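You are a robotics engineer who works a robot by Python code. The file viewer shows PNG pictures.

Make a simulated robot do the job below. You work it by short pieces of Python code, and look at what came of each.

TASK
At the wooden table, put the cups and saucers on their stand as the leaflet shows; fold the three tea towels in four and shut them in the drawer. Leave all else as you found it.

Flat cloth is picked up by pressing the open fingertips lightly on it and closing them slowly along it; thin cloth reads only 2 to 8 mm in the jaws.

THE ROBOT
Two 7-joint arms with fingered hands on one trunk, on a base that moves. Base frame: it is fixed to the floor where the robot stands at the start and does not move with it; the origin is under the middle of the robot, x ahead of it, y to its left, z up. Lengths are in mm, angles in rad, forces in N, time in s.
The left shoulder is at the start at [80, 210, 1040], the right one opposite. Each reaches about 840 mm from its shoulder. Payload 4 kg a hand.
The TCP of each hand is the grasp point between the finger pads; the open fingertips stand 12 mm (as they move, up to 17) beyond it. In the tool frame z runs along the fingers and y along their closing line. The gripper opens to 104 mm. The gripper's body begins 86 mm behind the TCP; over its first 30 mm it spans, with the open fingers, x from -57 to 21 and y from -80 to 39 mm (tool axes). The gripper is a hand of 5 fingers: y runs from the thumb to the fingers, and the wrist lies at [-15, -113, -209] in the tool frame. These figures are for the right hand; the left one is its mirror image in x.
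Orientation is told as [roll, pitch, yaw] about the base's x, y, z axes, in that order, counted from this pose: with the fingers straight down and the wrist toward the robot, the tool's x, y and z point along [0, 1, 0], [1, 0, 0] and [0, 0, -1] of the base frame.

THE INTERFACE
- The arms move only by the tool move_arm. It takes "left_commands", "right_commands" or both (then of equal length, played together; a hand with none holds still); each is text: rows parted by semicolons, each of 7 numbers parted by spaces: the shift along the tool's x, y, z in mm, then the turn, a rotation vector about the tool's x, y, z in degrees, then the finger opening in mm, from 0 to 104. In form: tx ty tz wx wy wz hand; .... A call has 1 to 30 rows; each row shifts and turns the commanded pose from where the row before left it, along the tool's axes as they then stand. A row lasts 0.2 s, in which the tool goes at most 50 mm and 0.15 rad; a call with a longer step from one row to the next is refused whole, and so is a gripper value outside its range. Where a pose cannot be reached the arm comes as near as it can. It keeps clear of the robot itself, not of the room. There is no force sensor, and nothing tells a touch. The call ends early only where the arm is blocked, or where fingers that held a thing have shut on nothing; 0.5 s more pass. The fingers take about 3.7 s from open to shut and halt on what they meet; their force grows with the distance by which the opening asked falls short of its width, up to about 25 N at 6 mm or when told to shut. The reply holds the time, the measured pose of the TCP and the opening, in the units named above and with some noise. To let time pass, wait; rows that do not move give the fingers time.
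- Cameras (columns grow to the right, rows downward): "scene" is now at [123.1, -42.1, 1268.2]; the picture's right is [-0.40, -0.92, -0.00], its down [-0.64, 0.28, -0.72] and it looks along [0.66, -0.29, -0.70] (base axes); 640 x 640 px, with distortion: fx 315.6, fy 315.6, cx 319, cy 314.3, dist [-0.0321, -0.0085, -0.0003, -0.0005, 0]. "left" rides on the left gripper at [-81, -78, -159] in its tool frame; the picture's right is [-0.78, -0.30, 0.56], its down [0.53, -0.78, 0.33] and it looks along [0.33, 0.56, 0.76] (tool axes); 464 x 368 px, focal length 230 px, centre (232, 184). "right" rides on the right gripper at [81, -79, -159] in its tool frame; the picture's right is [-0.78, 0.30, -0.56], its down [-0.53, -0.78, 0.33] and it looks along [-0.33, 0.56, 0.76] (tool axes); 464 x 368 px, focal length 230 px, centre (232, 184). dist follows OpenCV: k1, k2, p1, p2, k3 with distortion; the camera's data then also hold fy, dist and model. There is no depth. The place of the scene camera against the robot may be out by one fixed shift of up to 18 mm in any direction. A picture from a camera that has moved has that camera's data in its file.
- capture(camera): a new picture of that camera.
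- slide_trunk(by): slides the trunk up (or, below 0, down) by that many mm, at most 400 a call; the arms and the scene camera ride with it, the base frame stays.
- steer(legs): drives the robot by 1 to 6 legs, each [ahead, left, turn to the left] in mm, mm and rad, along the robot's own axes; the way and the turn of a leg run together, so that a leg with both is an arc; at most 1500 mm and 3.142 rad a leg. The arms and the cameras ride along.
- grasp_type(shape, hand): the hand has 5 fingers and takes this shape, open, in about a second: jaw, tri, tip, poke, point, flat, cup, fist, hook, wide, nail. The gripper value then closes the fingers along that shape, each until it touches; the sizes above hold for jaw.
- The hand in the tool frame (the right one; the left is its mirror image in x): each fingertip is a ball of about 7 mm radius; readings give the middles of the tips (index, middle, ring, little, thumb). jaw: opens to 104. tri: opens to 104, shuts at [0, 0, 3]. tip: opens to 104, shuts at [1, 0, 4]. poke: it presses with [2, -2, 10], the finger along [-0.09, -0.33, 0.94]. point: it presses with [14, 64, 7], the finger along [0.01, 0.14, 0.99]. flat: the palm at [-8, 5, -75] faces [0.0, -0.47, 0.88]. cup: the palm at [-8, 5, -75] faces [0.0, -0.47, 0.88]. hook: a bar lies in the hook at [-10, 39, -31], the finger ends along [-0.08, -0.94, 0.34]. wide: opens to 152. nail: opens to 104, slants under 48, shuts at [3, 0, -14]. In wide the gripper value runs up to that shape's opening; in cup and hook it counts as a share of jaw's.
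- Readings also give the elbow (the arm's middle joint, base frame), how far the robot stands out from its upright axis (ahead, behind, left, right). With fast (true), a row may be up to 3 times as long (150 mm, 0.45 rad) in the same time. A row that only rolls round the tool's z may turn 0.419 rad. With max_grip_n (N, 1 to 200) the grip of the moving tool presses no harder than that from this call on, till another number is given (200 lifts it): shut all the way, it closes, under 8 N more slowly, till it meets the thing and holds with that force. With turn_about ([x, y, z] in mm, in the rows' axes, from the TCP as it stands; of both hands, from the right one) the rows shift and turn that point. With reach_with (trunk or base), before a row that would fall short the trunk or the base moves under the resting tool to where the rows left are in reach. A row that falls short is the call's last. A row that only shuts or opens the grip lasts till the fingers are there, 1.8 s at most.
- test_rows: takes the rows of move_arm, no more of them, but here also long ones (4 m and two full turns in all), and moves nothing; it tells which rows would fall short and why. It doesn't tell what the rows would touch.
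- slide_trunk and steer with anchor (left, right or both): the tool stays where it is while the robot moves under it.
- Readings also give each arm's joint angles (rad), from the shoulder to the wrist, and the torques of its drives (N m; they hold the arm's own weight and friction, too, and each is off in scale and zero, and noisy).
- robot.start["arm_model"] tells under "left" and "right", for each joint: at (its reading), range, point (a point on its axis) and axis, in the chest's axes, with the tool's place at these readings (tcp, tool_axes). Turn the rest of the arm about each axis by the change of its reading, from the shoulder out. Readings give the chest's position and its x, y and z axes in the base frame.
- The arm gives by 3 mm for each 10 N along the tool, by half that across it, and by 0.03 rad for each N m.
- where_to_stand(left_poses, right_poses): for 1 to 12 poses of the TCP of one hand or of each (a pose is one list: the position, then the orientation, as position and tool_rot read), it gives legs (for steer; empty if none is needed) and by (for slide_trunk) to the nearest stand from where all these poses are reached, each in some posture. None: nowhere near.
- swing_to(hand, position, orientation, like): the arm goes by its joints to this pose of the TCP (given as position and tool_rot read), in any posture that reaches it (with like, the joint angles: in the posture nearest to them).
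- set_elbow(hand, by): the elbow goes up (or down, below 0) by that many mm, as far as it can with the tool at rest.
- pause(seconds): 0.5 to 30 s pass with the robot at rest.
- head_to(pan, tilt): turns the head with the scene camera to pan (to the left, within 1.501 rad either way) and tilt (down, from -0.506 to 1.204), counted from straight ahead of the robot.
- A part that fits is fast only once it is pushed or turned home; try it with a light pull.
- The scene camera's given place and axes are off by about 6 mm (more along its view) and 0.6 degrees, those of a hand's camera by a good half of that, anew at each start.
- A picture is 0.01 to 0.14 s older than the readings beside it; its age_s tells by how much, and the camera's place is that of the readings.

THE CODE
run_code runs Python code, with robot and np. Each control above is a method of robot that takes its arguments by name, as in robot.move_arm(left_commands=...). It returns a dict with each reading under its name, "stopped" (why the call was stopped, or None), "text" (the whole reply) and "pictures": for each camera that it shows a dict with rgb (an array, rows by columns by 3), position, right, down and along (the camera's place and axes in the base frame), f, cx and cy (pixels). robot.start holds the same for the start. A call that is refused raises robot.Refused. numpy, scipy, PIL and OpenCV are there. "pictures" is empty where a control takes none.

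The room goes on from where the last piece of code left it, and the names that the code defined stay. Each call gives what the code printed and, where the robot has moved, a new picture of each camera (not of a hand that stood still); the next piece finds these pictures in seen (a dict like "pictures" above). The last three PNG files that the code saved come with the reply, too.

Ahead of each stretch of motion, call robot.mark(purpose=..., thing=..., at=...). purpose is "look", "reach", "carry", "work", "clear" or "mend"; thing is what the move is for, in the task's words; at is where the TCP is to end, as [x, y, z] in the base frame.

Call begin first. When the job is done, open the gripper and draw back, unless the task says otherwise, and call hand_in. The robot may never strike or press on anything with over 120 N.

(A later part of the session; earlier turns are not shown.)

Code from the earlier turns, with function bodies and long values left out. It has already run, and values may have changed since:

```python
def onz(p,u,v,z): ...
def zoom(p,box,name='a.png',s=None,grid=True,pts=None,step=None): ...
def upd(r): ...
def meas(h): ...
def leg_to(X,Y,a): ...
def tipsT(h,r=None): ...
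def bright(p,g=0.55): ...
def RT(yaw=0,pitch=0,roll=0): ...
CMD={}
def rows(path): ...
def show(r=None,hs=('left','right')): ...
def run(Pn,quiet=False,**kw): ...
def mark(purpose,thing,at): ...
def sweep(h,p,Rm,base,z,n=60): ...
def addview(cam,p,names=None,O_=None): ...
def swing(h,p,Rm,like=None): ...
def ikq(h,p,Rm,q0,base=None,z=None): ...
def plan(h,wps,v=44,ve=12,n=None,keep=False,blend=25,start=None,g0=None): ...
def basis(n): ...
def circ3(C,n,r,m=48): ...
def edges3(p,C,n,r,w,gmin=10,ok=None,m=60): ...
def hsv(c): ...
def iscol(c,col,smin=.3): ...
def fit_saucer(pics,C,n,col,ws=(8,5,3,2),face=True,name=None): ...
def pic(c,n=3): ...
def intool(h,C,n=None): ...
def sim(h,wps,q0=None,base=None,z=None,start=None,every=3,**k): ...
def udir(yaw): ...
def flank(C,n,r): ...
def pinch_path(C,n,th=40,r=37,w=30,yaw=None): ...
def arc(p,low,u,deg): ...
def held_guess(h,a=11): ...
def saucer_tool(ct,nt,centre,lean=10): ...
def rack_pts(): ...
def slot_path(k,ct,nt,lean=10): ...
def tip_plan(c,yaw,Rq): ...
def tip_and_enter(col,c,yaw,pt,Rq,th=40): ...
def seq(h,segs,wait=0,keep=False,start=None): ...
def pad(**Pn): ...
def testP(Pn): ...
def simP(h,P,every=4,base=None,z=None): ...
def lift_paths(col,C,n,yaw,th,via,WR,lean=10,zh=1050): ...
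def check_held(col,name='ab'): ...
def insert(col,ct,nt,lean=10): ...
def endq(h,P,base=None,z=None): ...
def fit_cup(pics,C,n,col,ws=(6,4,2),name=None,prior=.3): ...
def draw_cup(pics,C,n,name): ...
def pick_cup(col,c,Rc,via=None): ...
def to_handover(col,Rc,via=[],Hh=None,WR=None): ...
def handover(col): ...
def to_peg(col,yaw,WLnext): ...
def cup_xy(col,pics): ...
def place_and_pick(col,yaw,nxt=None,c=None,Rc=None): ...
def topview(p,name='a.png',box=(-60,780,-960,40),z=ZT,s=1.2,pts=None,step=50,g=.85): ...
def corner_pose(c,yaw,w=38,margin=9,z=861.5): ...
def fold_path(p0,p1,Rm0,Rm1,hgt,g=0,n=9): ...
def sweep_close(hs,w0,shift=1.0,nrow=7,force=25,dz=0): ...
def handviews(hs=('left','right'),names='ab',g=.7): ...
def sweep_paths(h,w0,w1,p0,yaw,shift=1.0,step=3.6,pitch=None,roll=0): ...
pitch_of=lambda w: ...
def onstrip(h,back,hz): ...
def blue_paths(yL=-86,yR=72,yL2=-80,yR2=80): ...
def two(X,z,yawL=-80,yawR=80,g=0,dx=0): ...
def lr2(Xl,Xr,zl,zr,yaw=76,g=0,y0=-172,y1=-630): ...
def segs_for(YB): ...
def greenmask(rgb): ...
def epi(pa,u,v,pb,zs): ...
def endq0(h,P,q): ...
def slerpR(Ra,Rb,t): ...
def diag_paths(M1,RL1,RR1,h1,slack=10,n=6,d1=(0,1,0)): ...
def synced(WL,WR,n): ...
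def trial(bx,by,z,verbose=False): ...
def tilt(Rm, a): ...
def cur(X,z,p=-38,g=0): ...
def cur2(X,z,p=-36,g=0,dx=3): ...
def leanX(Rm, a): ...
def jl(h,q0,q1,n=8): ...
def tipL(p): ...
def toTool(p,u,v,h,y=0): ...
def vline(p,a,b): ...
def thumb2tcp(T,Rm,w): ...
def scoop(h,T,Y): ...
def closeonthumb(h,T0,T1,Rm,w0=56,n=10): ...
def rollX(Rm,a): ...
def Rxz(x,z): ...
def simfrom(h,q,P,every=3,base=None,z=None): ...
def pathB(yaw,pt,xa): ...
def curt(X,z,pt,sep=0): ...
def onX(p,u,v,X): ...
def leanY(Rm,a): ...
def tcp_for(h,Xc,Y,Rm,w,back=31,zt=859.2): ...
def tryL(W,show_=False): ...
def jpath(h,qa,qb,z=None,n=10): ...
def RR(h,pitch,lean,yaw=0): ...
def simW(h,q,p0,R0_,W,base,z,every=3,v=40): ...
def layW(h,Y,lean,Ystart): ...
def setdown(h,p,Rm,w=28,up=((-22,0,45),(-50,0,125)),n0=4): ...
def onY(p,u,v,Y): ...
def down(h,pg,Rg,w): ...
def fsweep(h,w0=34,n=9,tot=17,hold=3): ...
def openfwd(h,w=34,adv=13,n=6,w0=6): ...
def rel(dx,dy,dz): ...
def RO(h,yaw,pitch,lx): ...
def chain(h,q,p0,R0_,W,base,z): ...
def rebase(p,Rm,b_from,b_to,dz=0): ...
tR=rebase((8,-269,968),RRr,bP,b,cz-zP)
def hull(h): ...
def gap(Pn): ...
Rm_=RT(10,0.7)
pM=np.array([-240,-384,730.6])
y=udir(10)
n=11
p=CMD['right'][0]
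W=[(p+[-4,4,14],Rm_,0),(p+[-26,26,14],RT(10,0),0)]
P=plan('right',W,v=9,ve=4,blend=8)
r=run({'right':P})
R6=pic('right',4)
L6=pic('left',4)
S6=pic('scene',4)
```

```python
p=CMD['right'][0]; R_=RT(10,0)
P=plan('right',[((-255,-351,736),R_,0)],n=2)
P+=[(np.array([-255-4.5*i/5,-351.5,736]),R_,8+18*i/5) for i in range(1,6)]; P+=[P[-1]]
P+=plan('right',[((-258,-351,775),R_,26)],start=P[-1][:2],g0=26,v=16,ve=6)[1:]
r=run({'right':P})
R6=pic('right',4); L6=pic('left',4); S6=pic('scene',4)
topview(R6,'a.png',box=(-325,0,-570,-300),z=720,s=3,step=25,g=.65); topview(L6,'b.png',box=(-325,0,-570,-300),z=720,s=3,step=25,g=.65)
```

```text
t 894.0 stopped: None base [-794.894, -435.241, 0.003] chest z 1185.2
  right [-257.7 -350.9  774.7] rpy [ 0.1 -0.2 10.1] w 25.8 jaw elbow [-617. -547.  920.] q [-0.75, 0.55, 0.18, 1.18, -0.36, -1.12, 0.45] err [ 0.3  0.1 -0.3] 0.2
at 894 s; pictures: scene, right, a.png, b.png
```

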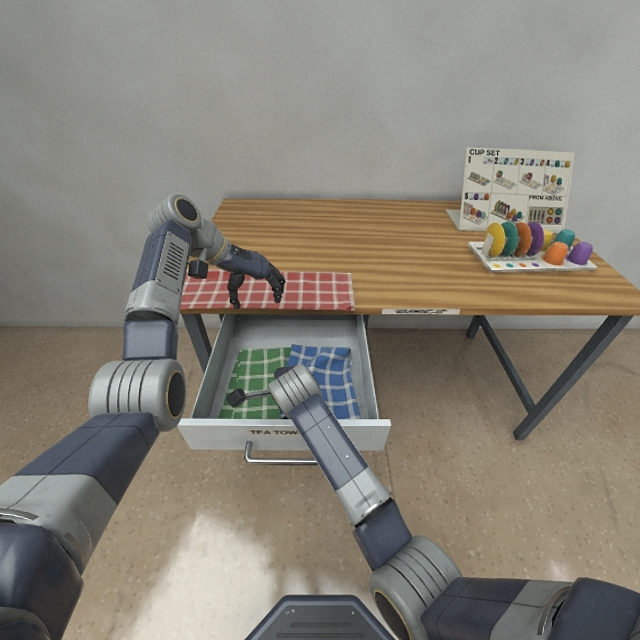

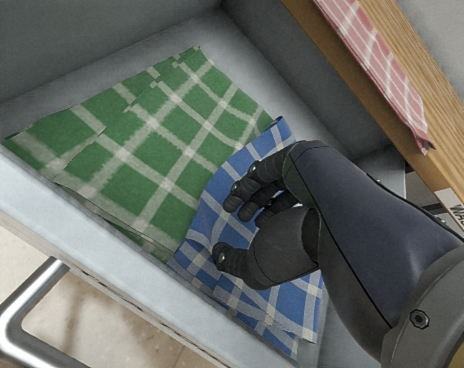

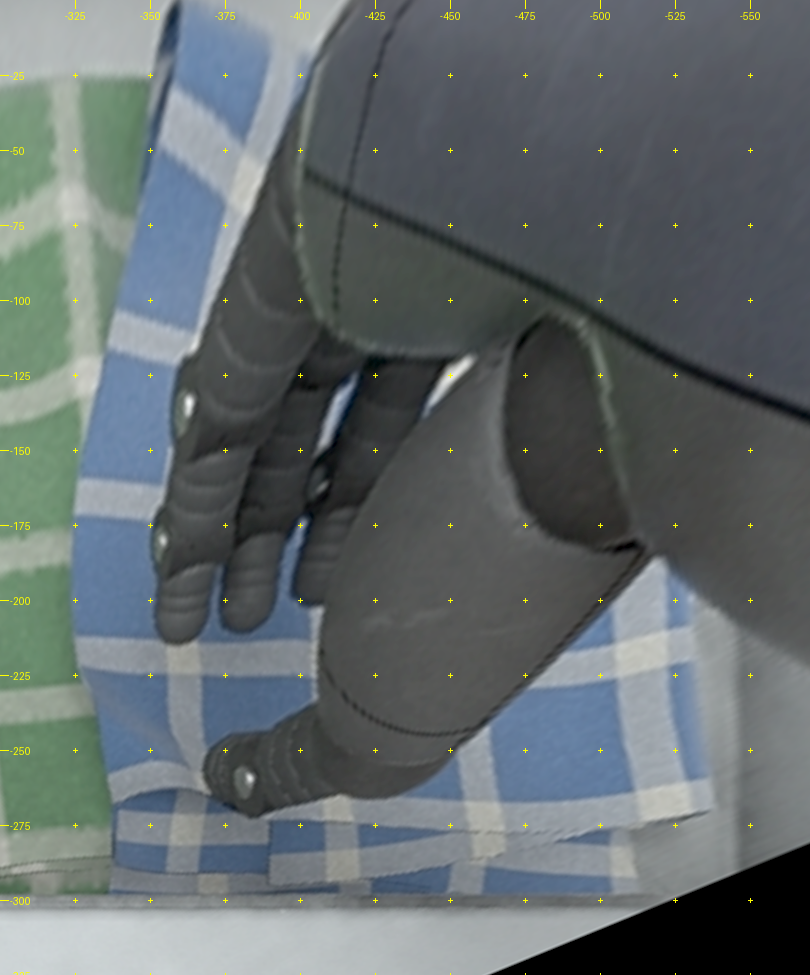

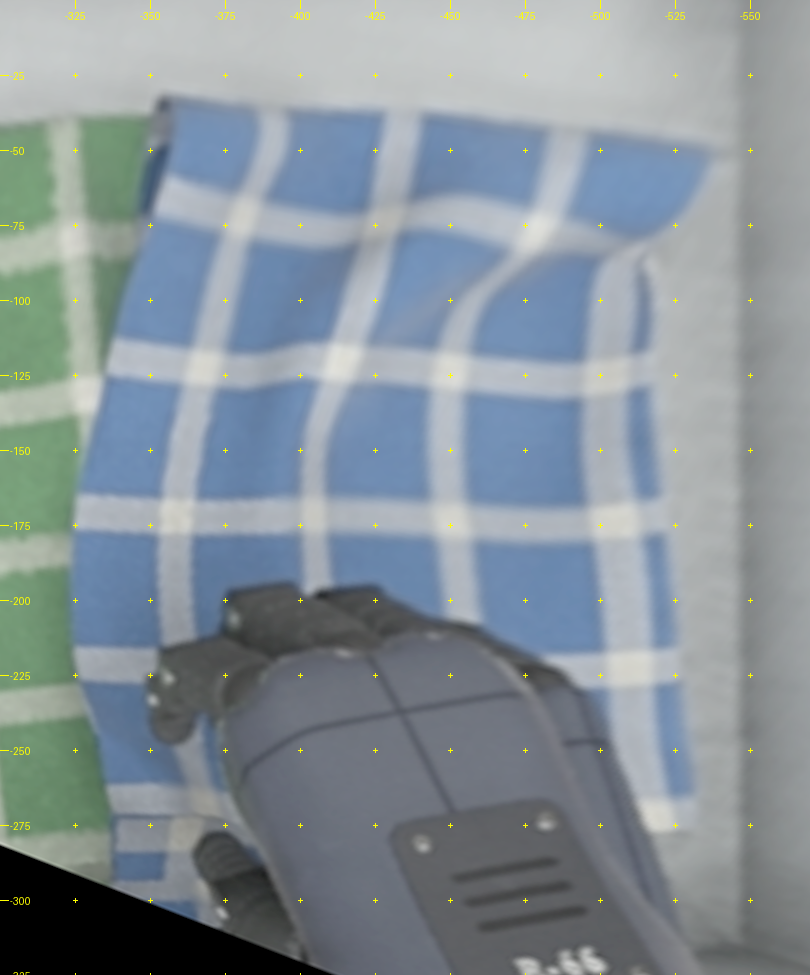

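```python
tRp=tR[0]+[-8,0,66]
W=[((-254,-375,850),RT(25,0),74),((-256,-365,925),RT(62,-1),74),(tRp,tR[1],74)]
P=plan('right',W,v=44,ve=10); pL=meas('left'); print(endq('right',P),gap(dict(left=[(pL[0],pL[1],0)]*len(P),right=P)))
print([(p[0].round().tolist(),p[2]) for p in P[:5]])
P=[P[0]]+[(a,b_,26 if a[2]<815 else g) for a,b_,g in P[1:]]
if testP({'right':P}):
    mark('reach','red tea towel',(14,-269,863)); r=run({'right':P})
    S7=pic('scene',4); R7=pic('right',4); L7=pic('left',4)
    topview(S7,'a.png',box=(-325,0,-570,-150),z=720,s=2.4,step=25,g=.65); topview(L7,'b.png',box=(-325,0,-570,-150),z=720,s=2.4,step=25,g=.65); topview(R7,'c.png',box=(-325,0,-570,-150),z=720,s=2.4,step=25,g=.65)
```

```text
([-0.46, 1.13, 0.12, 0.85, 0.54, -1.71, -1.16], np.float64(0.29), np.float64(0.1), np.float64(0.19), 920) [134, 128, 114, 95, 84, 71, 58, 49, 49, 57, 58, 56, 45, 43, 42, 41]
[([-258.0, -351.0, 775.0], None), ([-257.0, -355.0, 786.0], 74), ([-256.0, -362.0, 809.0], 74), ([-254.0, -372.0, 842.0], 74), ([-254.0, -373.0, 862.0], 74)]
15 rows: every row is in reach
t 897.6 stopped: None base [-794.894, -435.241, 0.003] chest z 1185.2
  right [-252.7 -314.1  969.5] rpy [-1.9 -2.  97.3] w 72.4 jaw elbow [-482. -529. 1038.] q [-0.45, 1.12, 0.09, 0.86, 0.56, -1.72, -1.15] err [-0.4 -1.   0.1] 0.1
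at 898 s; pictures: scene, right, a.png, b.png, c.png
```

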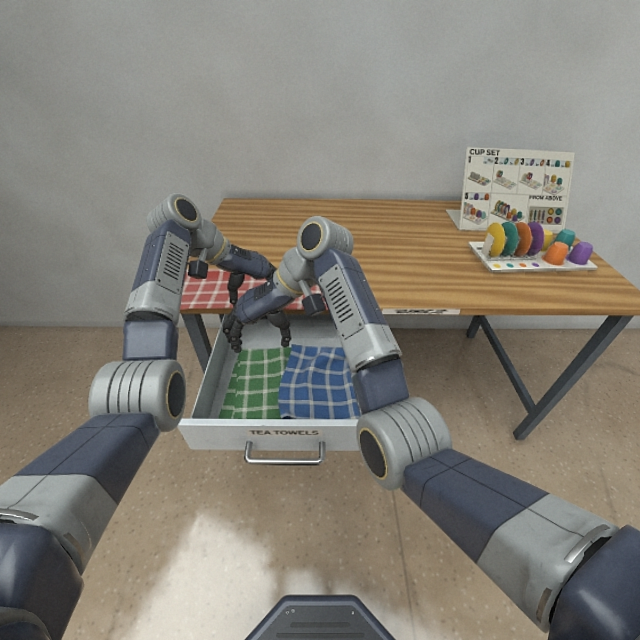

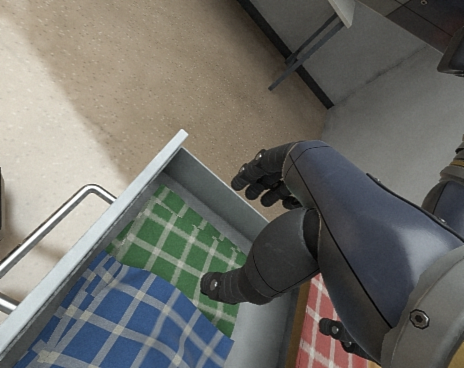

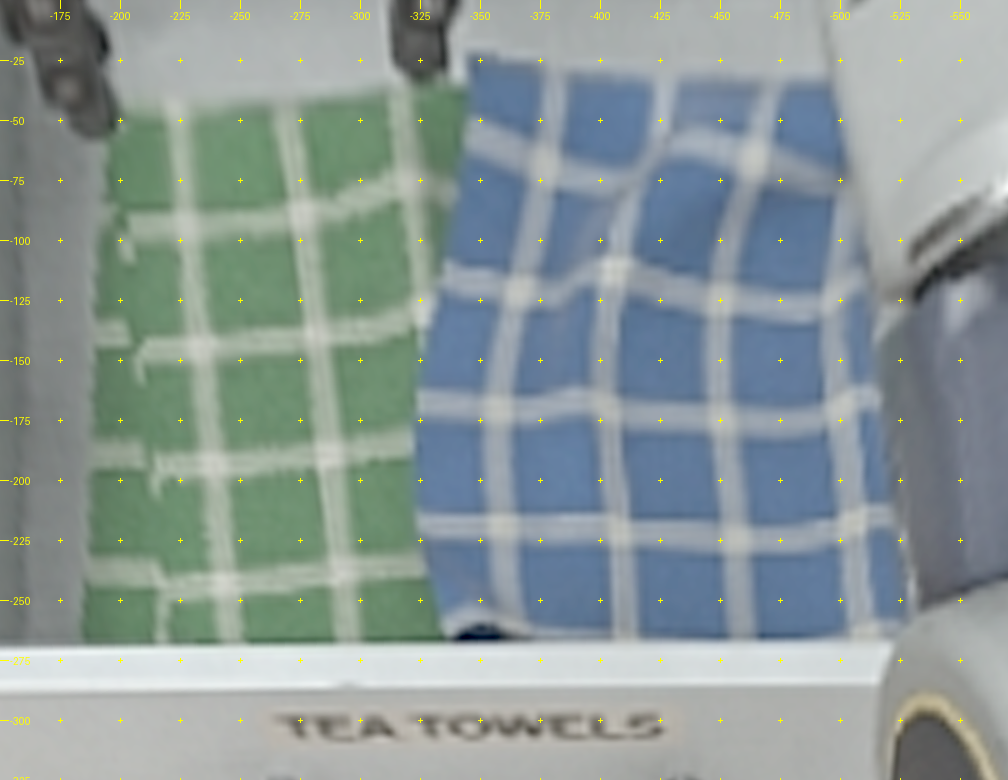

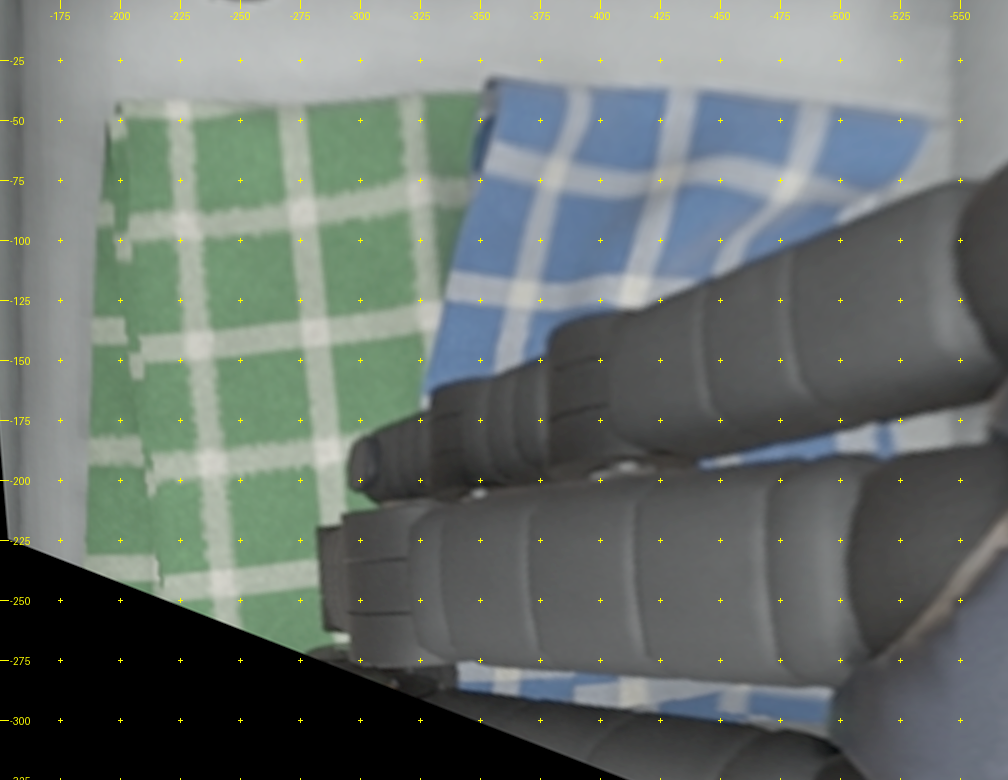

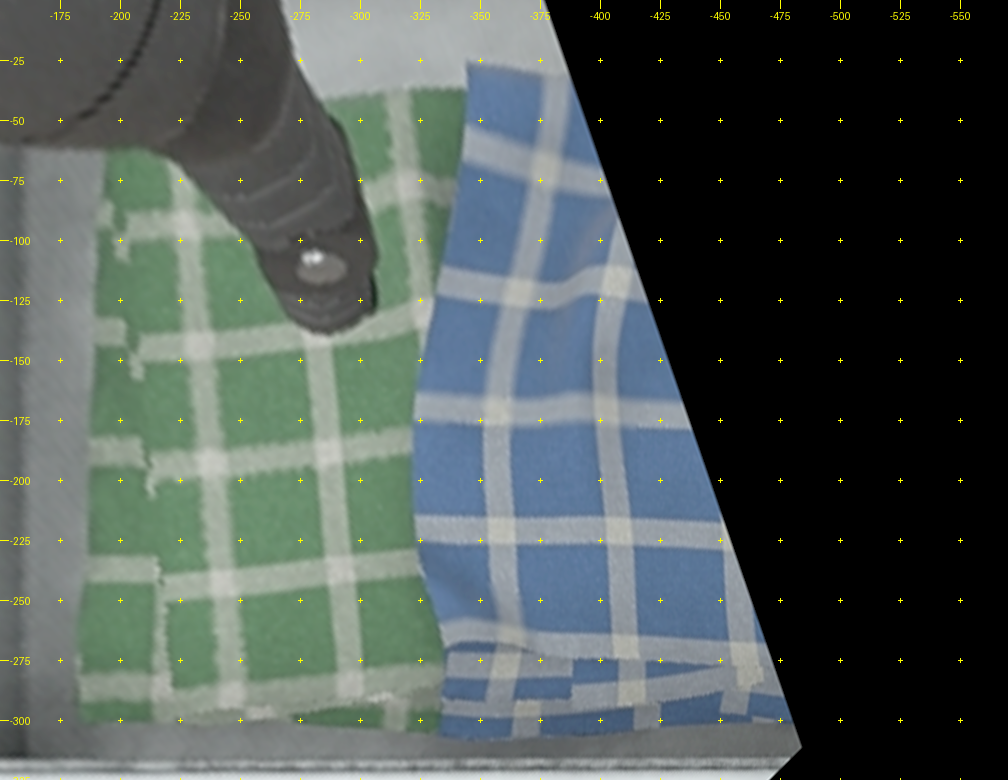

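```python
r=upd(robot.steer(legs=[leg_to(-560,-274,-0.20)])); CMD.clear(); show(r)
S7=pic('scene',4); R7=pic('right',4); L7=pic('left',4)
topview(S7,'a.png',box=(-60,220,-560,30),s=2,step=25,z=853); topview(L7,'b.png',box=(-60,220,-560,30),s=2,step=25,z=853); topview(R7,'c.png',box=(-60,220,-560,30),s=2,step=25,z=853)
```

```text
t 900.1 stopped: None base [-563.915, -271.527, -0.203] chest z 1185.2
  left [ 127.5 -263.9  971. ] rpy [  5.   -1.  -85.6] w 74.0 jaw elbow [-166. -112. 1070.] q [0.09, 1.24, -0.02, 0.64, 0.65, -1.62, -1.28] err  
  right [  -4.7 -263.7  969.6] rpy [-2.  -2.  85.4] w 72.4 jaw elbow [-274. -427. 1038.] q [-0.45, 1.13, 0.09, 0.86, 0.56, -1.72, -1.15] err
at 900 s; pictures: scene, right, left, a.png, b.png, c.png
```

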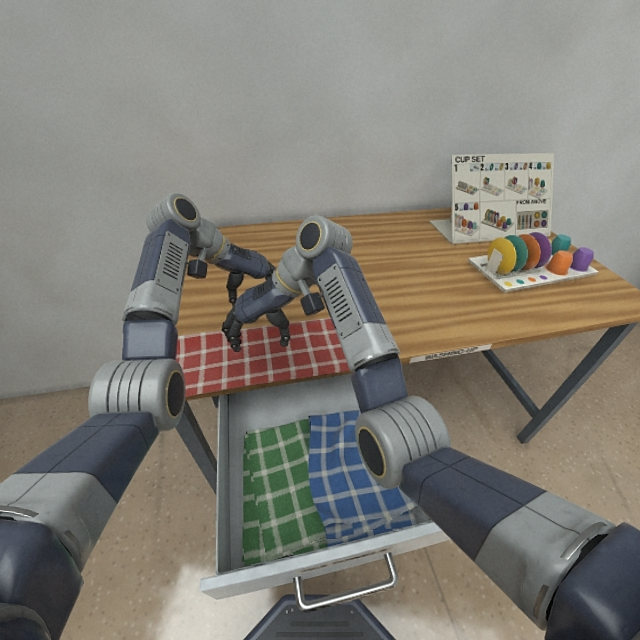

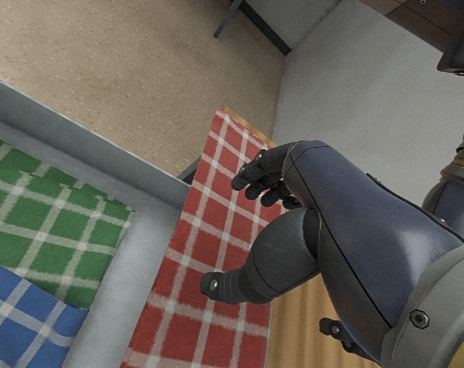

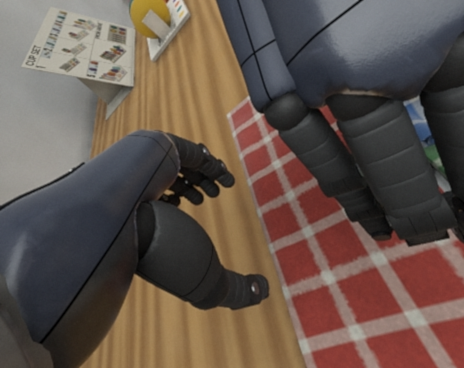

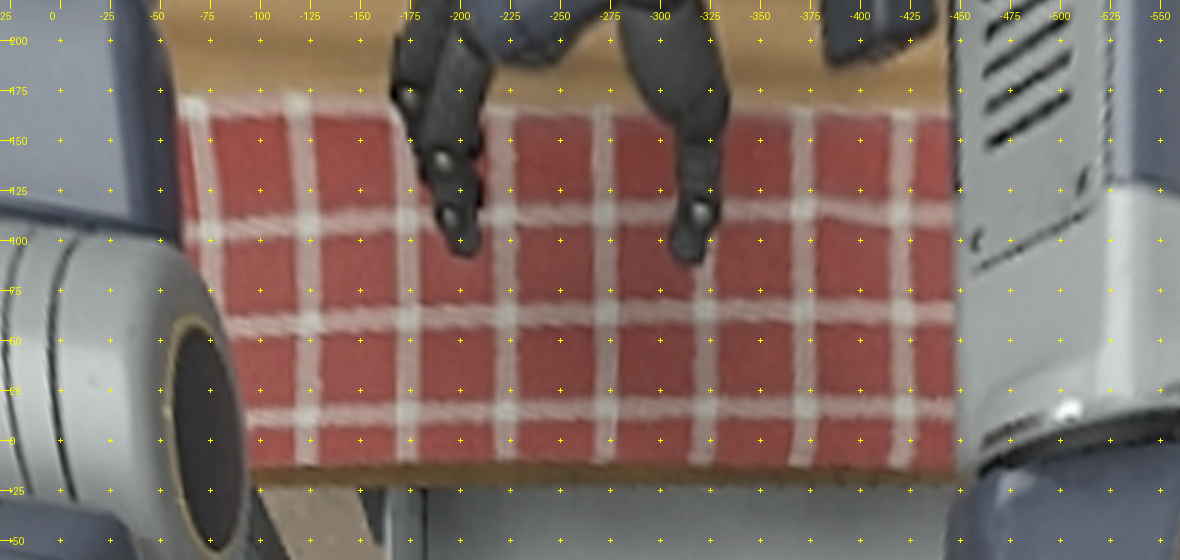

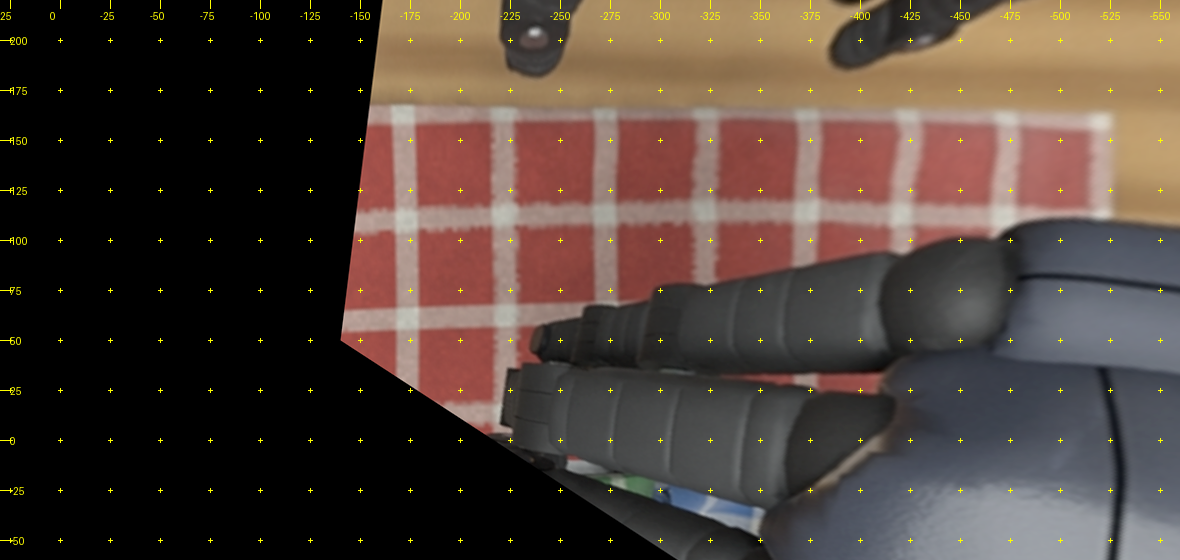

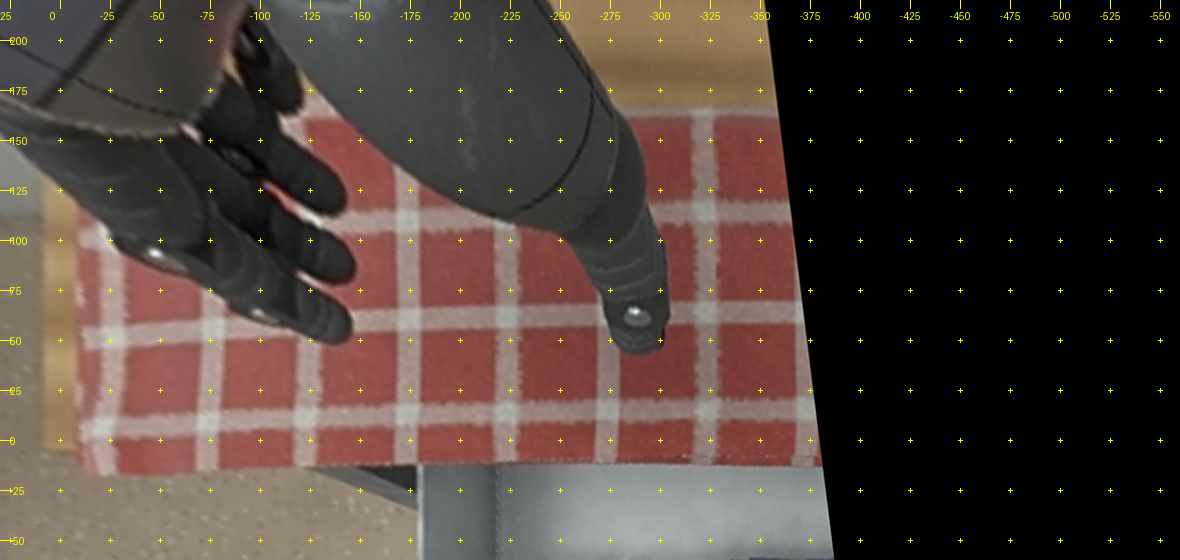

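```python
RLr=RO('left',-87,-1,3.5); RRr=RO('right',86,-2,0)
pLr=np.array([139,-269,862.4]); pRr=np.array([19,-269,862.6])
def tipsat(h,p,Rm,w):
    s_=1 if h=='right' else -1; d=w/2+7.4
    return p+np.array([[6*s_,d,3.8],[-11*s_,d,4.2],[-28*s_,d+.5,.3],[0,-d,2.6]])@Rm.T
print(tipsat('left',pLr,RLr,74).round(1),tipsat('right',pRr,RRr,74).round(1))
def dn(h,p,Rm): return plan(h,[(p+[0,0,45],Rm,74),(p+[0,0,8],Rm,74)],v=30,ve=7,blend=15,n=6)+[(p+[0,0,3],Rm,74),(p,Rm,74),(p,Rm,74)]
Pn=dict(left=dn('left',pLr,RLr),right=dn('right',pRr,RRr))
Pt={h:P+[(P[-1][0]+[0,30,0],P[-1][1],74)] for h,P in Pn.items()}
print(endq('left',Pt['left']),endq('right',Pt['right']),gap(Pt))
if testP(Pt):
    mark('reach','red tea towel',pRr); r=run(Pn); print(tipsT('left').round(1)); print(tipsT('right').round(1))
```

```text
[[ 135.6 -313.7  859. ]
 [ 152.5 -312.8  859.7]
 [ 169.3 -312.3  864.6]
 [ 136.8 -224.7  859. ]] [[  16.1 -224.2  860.4]
 [  33.1 -225.4  860. ]
 [  50.1 -226.2  863.9]
 [  15.9 -313.2  858.5]]
([0.13, 1.27, -0.01, 0.21, 0.67, -1.37, -1.56], np.float64(0.12), np.float64(0.2), np.float64(0.12), 1076) ([-0.45, 1.18, 0.1, 0.38, 0.57, -1.38, -1.36], np.float64(0.33), np.float64(0.3), np.float64(0.12), 1042) [42, 40, 37, 33, 32, 32, 32, 32, 32, 32, 32]
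10 rows: every row is in reach
t 903.0 stopped: None base [-563.915, -271.527, -0.203] chest z 1185.3
  left [ 138.3 -269.5  862.6] rpy [  3.6  -1.  -87.2] w 73.6 jaw elbow [-167. -115. 1069.] q [0.08, 1.24, -0.01, 0.28, 0.67, -1.37, -1.5] err [-0.7 -0.5  0.2] 0.2
  right [  19.7 -268.9  864.9] rpy [-0.2 -1.8 86. ] w 76.2 jaw elbow [-273. -437. 1036.] q [-0.41, 1.12, 0.09, 0.51, 0.57, -1.46, -1.36] err [0.7 0.1 2.3] 0.3
[[ 134.8 -313.6  859.4]
 [ 151.5 -313.   860.6]
 [ 167.5 -311.9  864.4]
 [ 182.8 -313.3  879.6]
 [ 136.6 -224.7  859.3]]
[[  16.2 -224.1  861.6]
 [  33.5 -225.5  862. ]
 [  50.6 -226.6  866.3]
 [  64.6 -226.3  880.5]
 [  17.5 -313.5  861.2]]
at 903 s; pictures: scene, right, left
```

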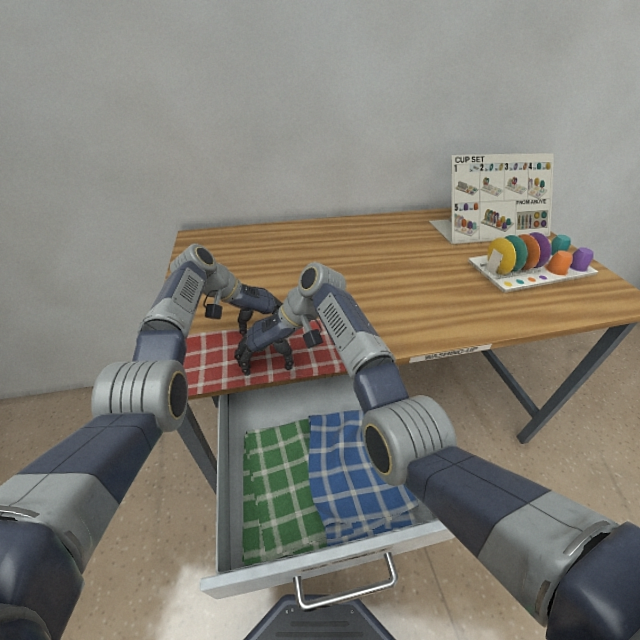

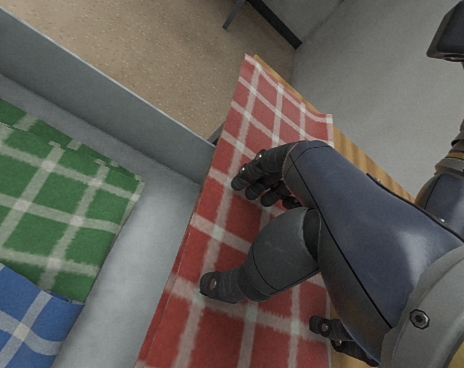

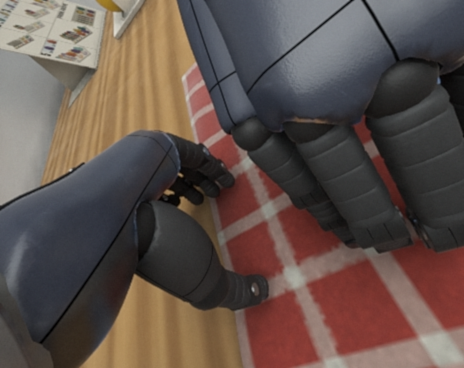

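```python
def ysweep(h,p0,Rm,w0=74,n=21,tot=29,dz=0,dx=0):
    P=[(*CMD[h],None),(p0+[0,0,dz],Rm,w0)]
    for i in range(1,n+1):
        P.append((p0+np.array([dx*i/n,tot*i/n,dz]),Rm,w0*(1-i/n)))
    return P+[P[-1]]*2
Pn=dict(left=ysweep('left',pLr,RLr,dz=-1.5),right=ysweep('right',pRr,RRr))
mark('work','red tea towel',pRr+[0,29,0])
r=run(Pn,max_grip_n=20); print(tipsT('left').round(1)); print(tipsT('right').round(1))
S7=pic('scene',4); R7=pic('right',4); L7=pic('left',4)
zoom(bright(L7,.7),(170,130,400,368),'a.png',s=4); zoom(bright(R7,.7),(130,130,360,368),'b.png',s=4); zoom(bright(S7,.7),(170,290,360,410),'c.png',s=6)
```

```text
t 908.2 stopped: None base [-563.915, -271.527, -0.203] chest z 1185.3
  left [ 139.2 -241.   863.4] rpy [  3.6  -1.4 -87.1] w 8.8 jaw elbow [-168. -101. 1064.] q [0.13, 1.22, -0.0, 0.31, 0.67, -1.41, -1.54] err [ 0.2 -1.   2.5] 0.4
  right [  19.7 -239.7  866.5] rpy [-0.2 -2.3 85.9] w 8.8 jaw elbow [-271. -424. 1046.] q [-0.46, 1.16, 0.09, 0.44, 0.58, -1.4, -1.34] err [0.7 0.3 3.9] 0.4
[[ 133.9 -254.5  859.7]
 [ 152.3 -252.   861.6]
 [ 166.9 -247.8  865. ]
 [ 181.  -248.4  877.9]
 [ 136.8 -239.3  862.7]]
[[  15.9 -228.5  862.2]
 [  32.3 -230.   864.2]
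 [  47.9 -234.1  866.5]
 [  63.1 -234.4  879.3]
 [  19.4 -243.6  866.3]]
at 908 s; pictures: scene, right, left, a.png, b.png, c.png
```

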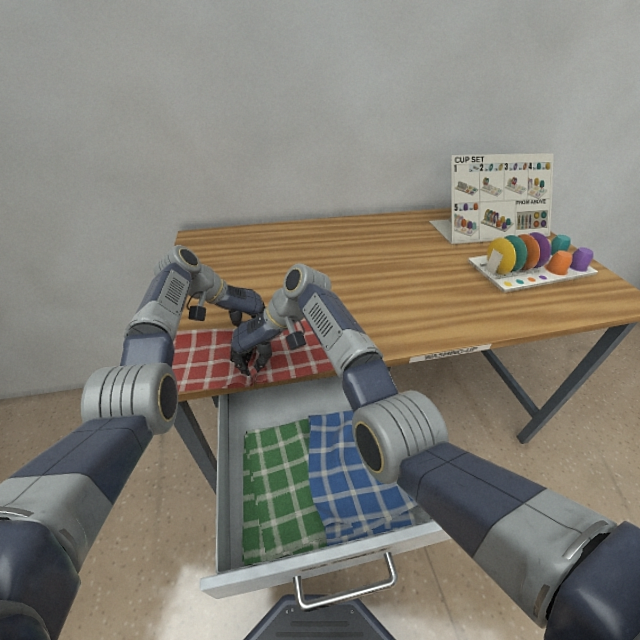

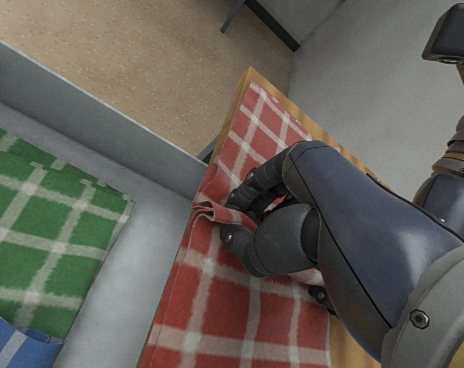

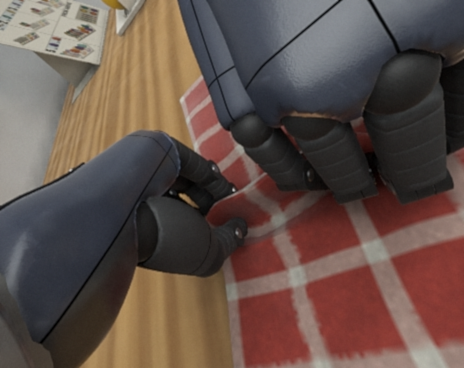

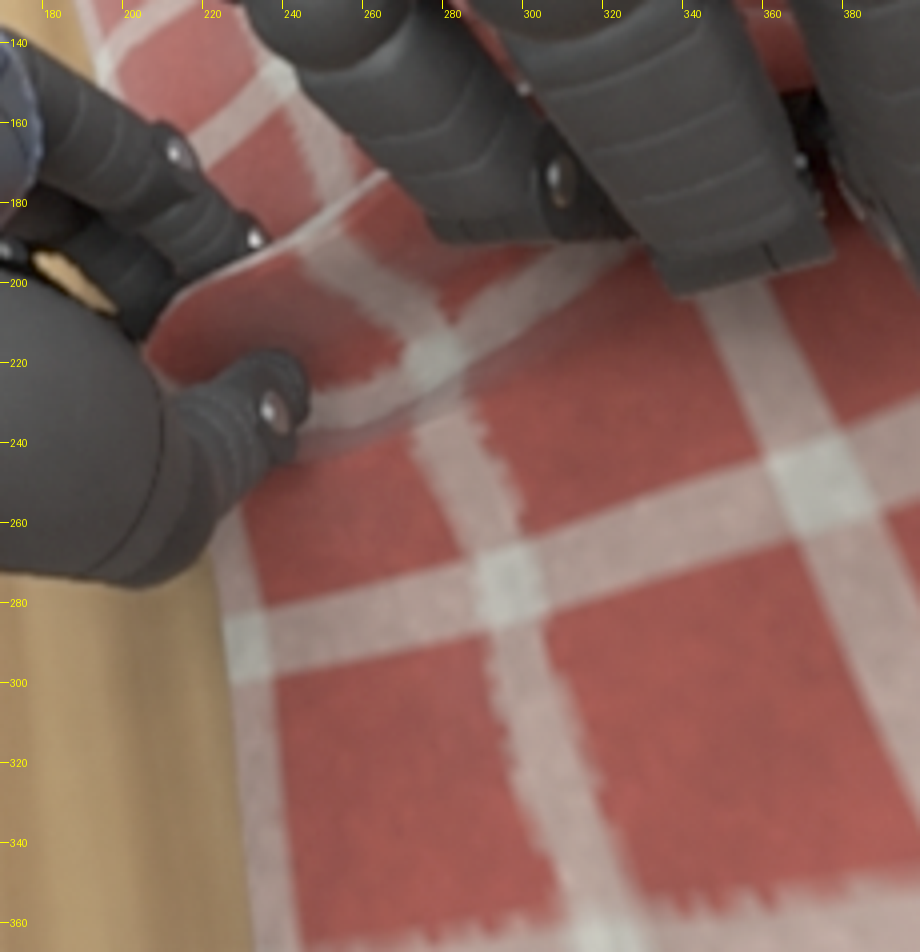

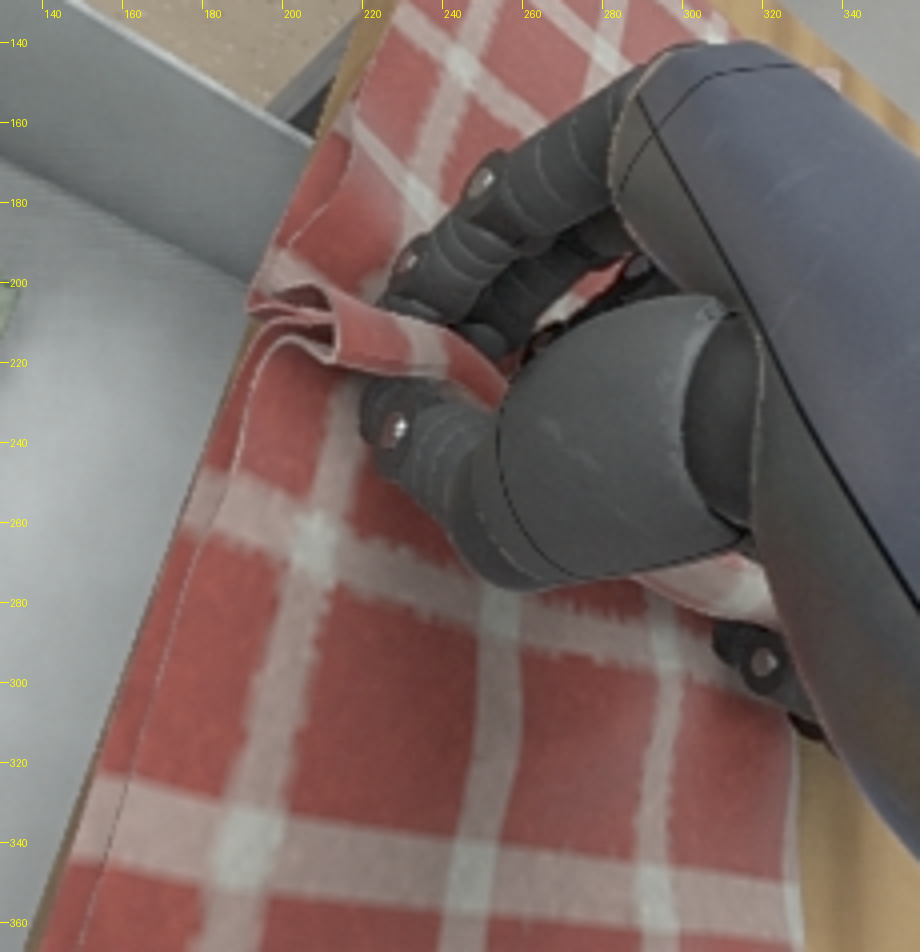

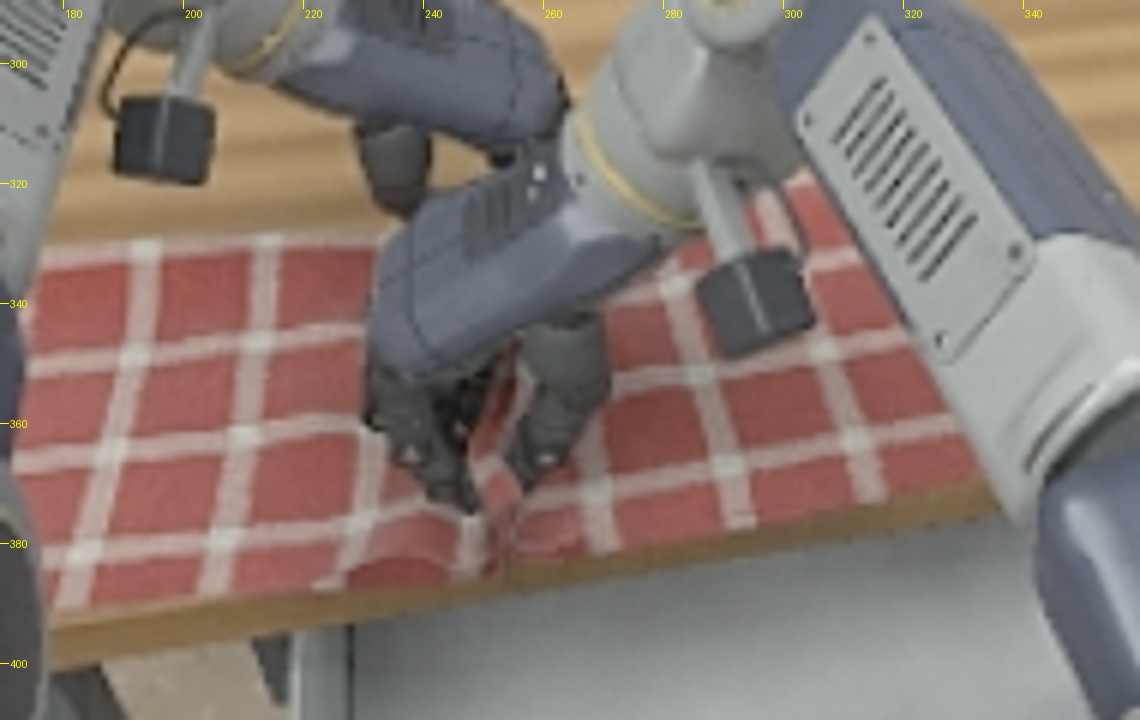

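```python
topview(S7,'a.png',box=(-60,220,-560,30),s=2,step=25,z=854); topview(L7,'b.png',box=(-60,220,-560,30),s=2,step=25,z=854); topview(R7,'c.png',box=(-60,220,-560,30),s=2,step=25,z=854)
print('R',[onz(R7,u,v,854).round().tolist() for u,v in ((207,265),(190,342),(254,284),(247,350),(294,292),(292,354),(245,146),(233,180),(198,197))])
print('L',[onz(L7,u,v,854).round().tolist() for u,v in ((277,219),(297,275),(375,251),(231,291),(320,362),(240,147),(195,147))])
```

```text
R [[15.0, -273.0, 854.0], [18.0, -323.0, 854.0], [63.0, -272.0, 854.0], [66.0, -319.0, 854.0], [112.0, -265.0, 854.0], [114.0, -313.0, 854.0], [21.0, -138.0, 854.0], [17.0, -188.0, 854.0], [-11.0, -223.0, 854.0]]
L [[109.0, -234.0, 854.0], [111.0, -194.0, 854.0], [63.0, -190.0, 854.0], [164.0, -201.0, 854.0], [117.0, -150.0, 854.0], [116.0, -314.0, 854.0], [168.0, -357.0, 854.0]]
at 908 s; pictures: a.png, b.png, c.png
```

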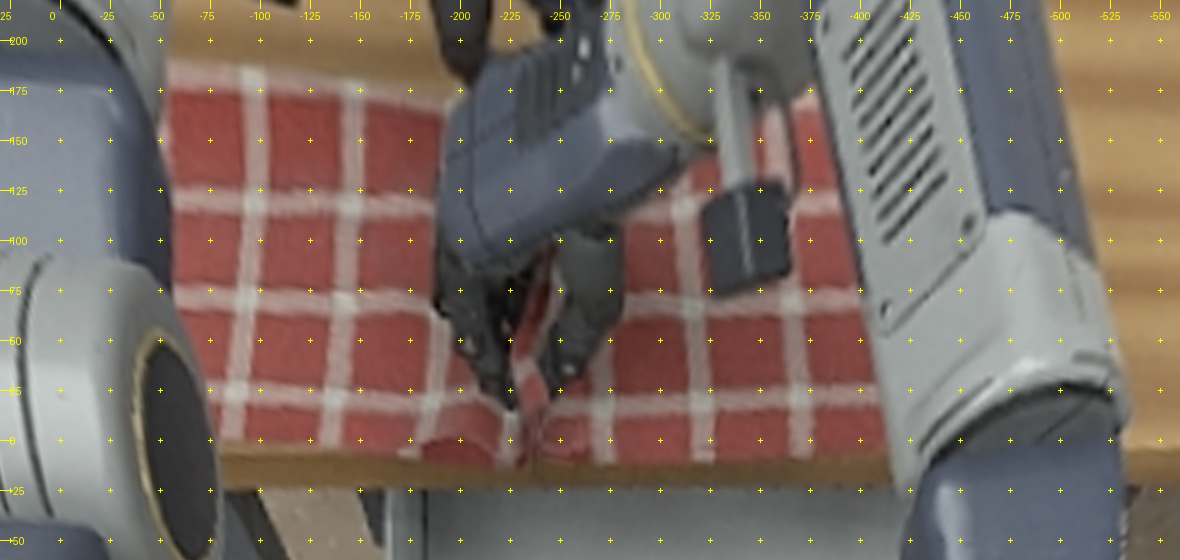

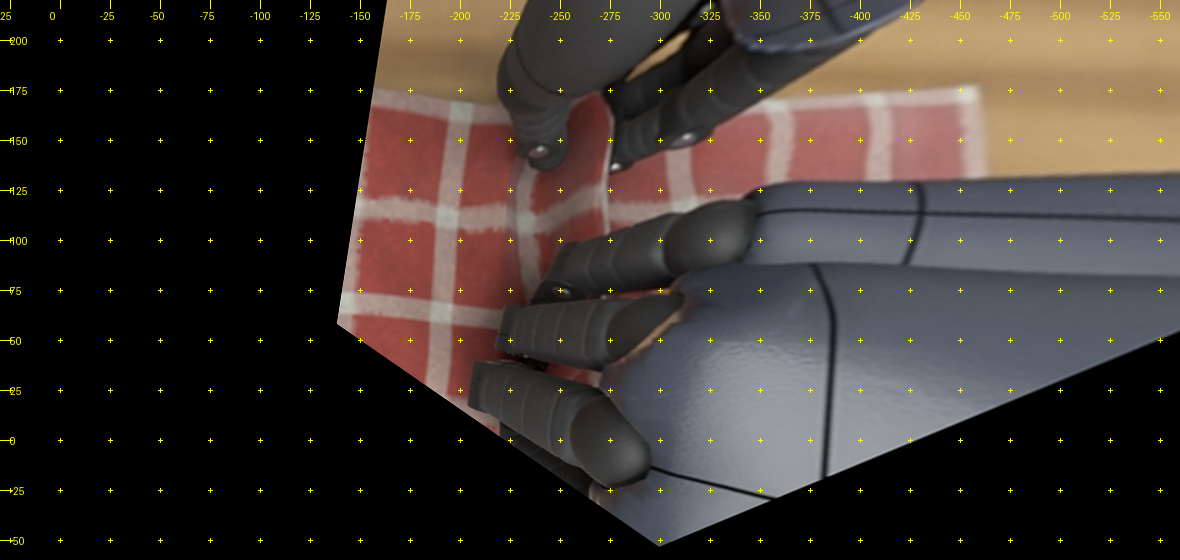

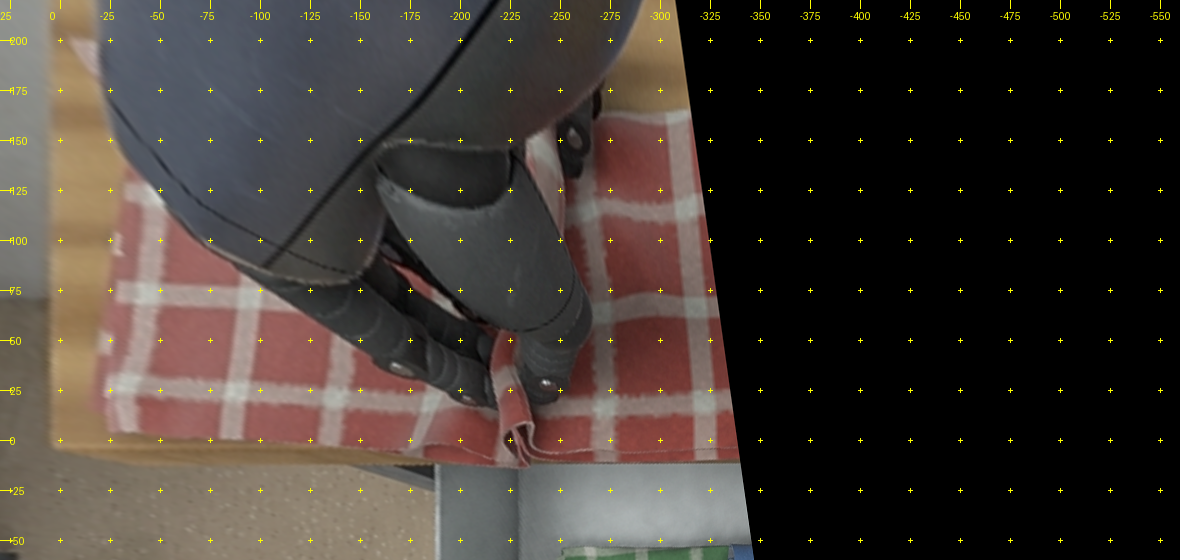

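```python
mark('work','red tea towel',(-66,-128,1135))
r=upd(robot.slide_trunk(by=115)); CMD.clear(); show(r)
S7=pic('scene',4); zoom(bright(S7,.7),(170,290,380,450),'c.png',s=5)
```

```text
t 910.2 stopped: None base [-564.012, -271.553, -0.203] chest z 1300.4
  left [ 138.9 -240.1  973.6] rpy [  3.5  -1.1 -87.2] w 4.8 jaw elbow [-169. -100. 1177.] q [0.14, 1.22, -0.02, 0.31, 0.68, -1.41, -1.54] err  
  right [  20.4 -239.9  977.3] rpy [ 0. -2. 86.] w 4.4 jaw elbow [-271. -424. 1160.] q [-0.46, 1.15, 0.1, 0.44, 0.57, -1.4, -1.34] err
at 910 s; pictures: scene, right, left, c.png
```

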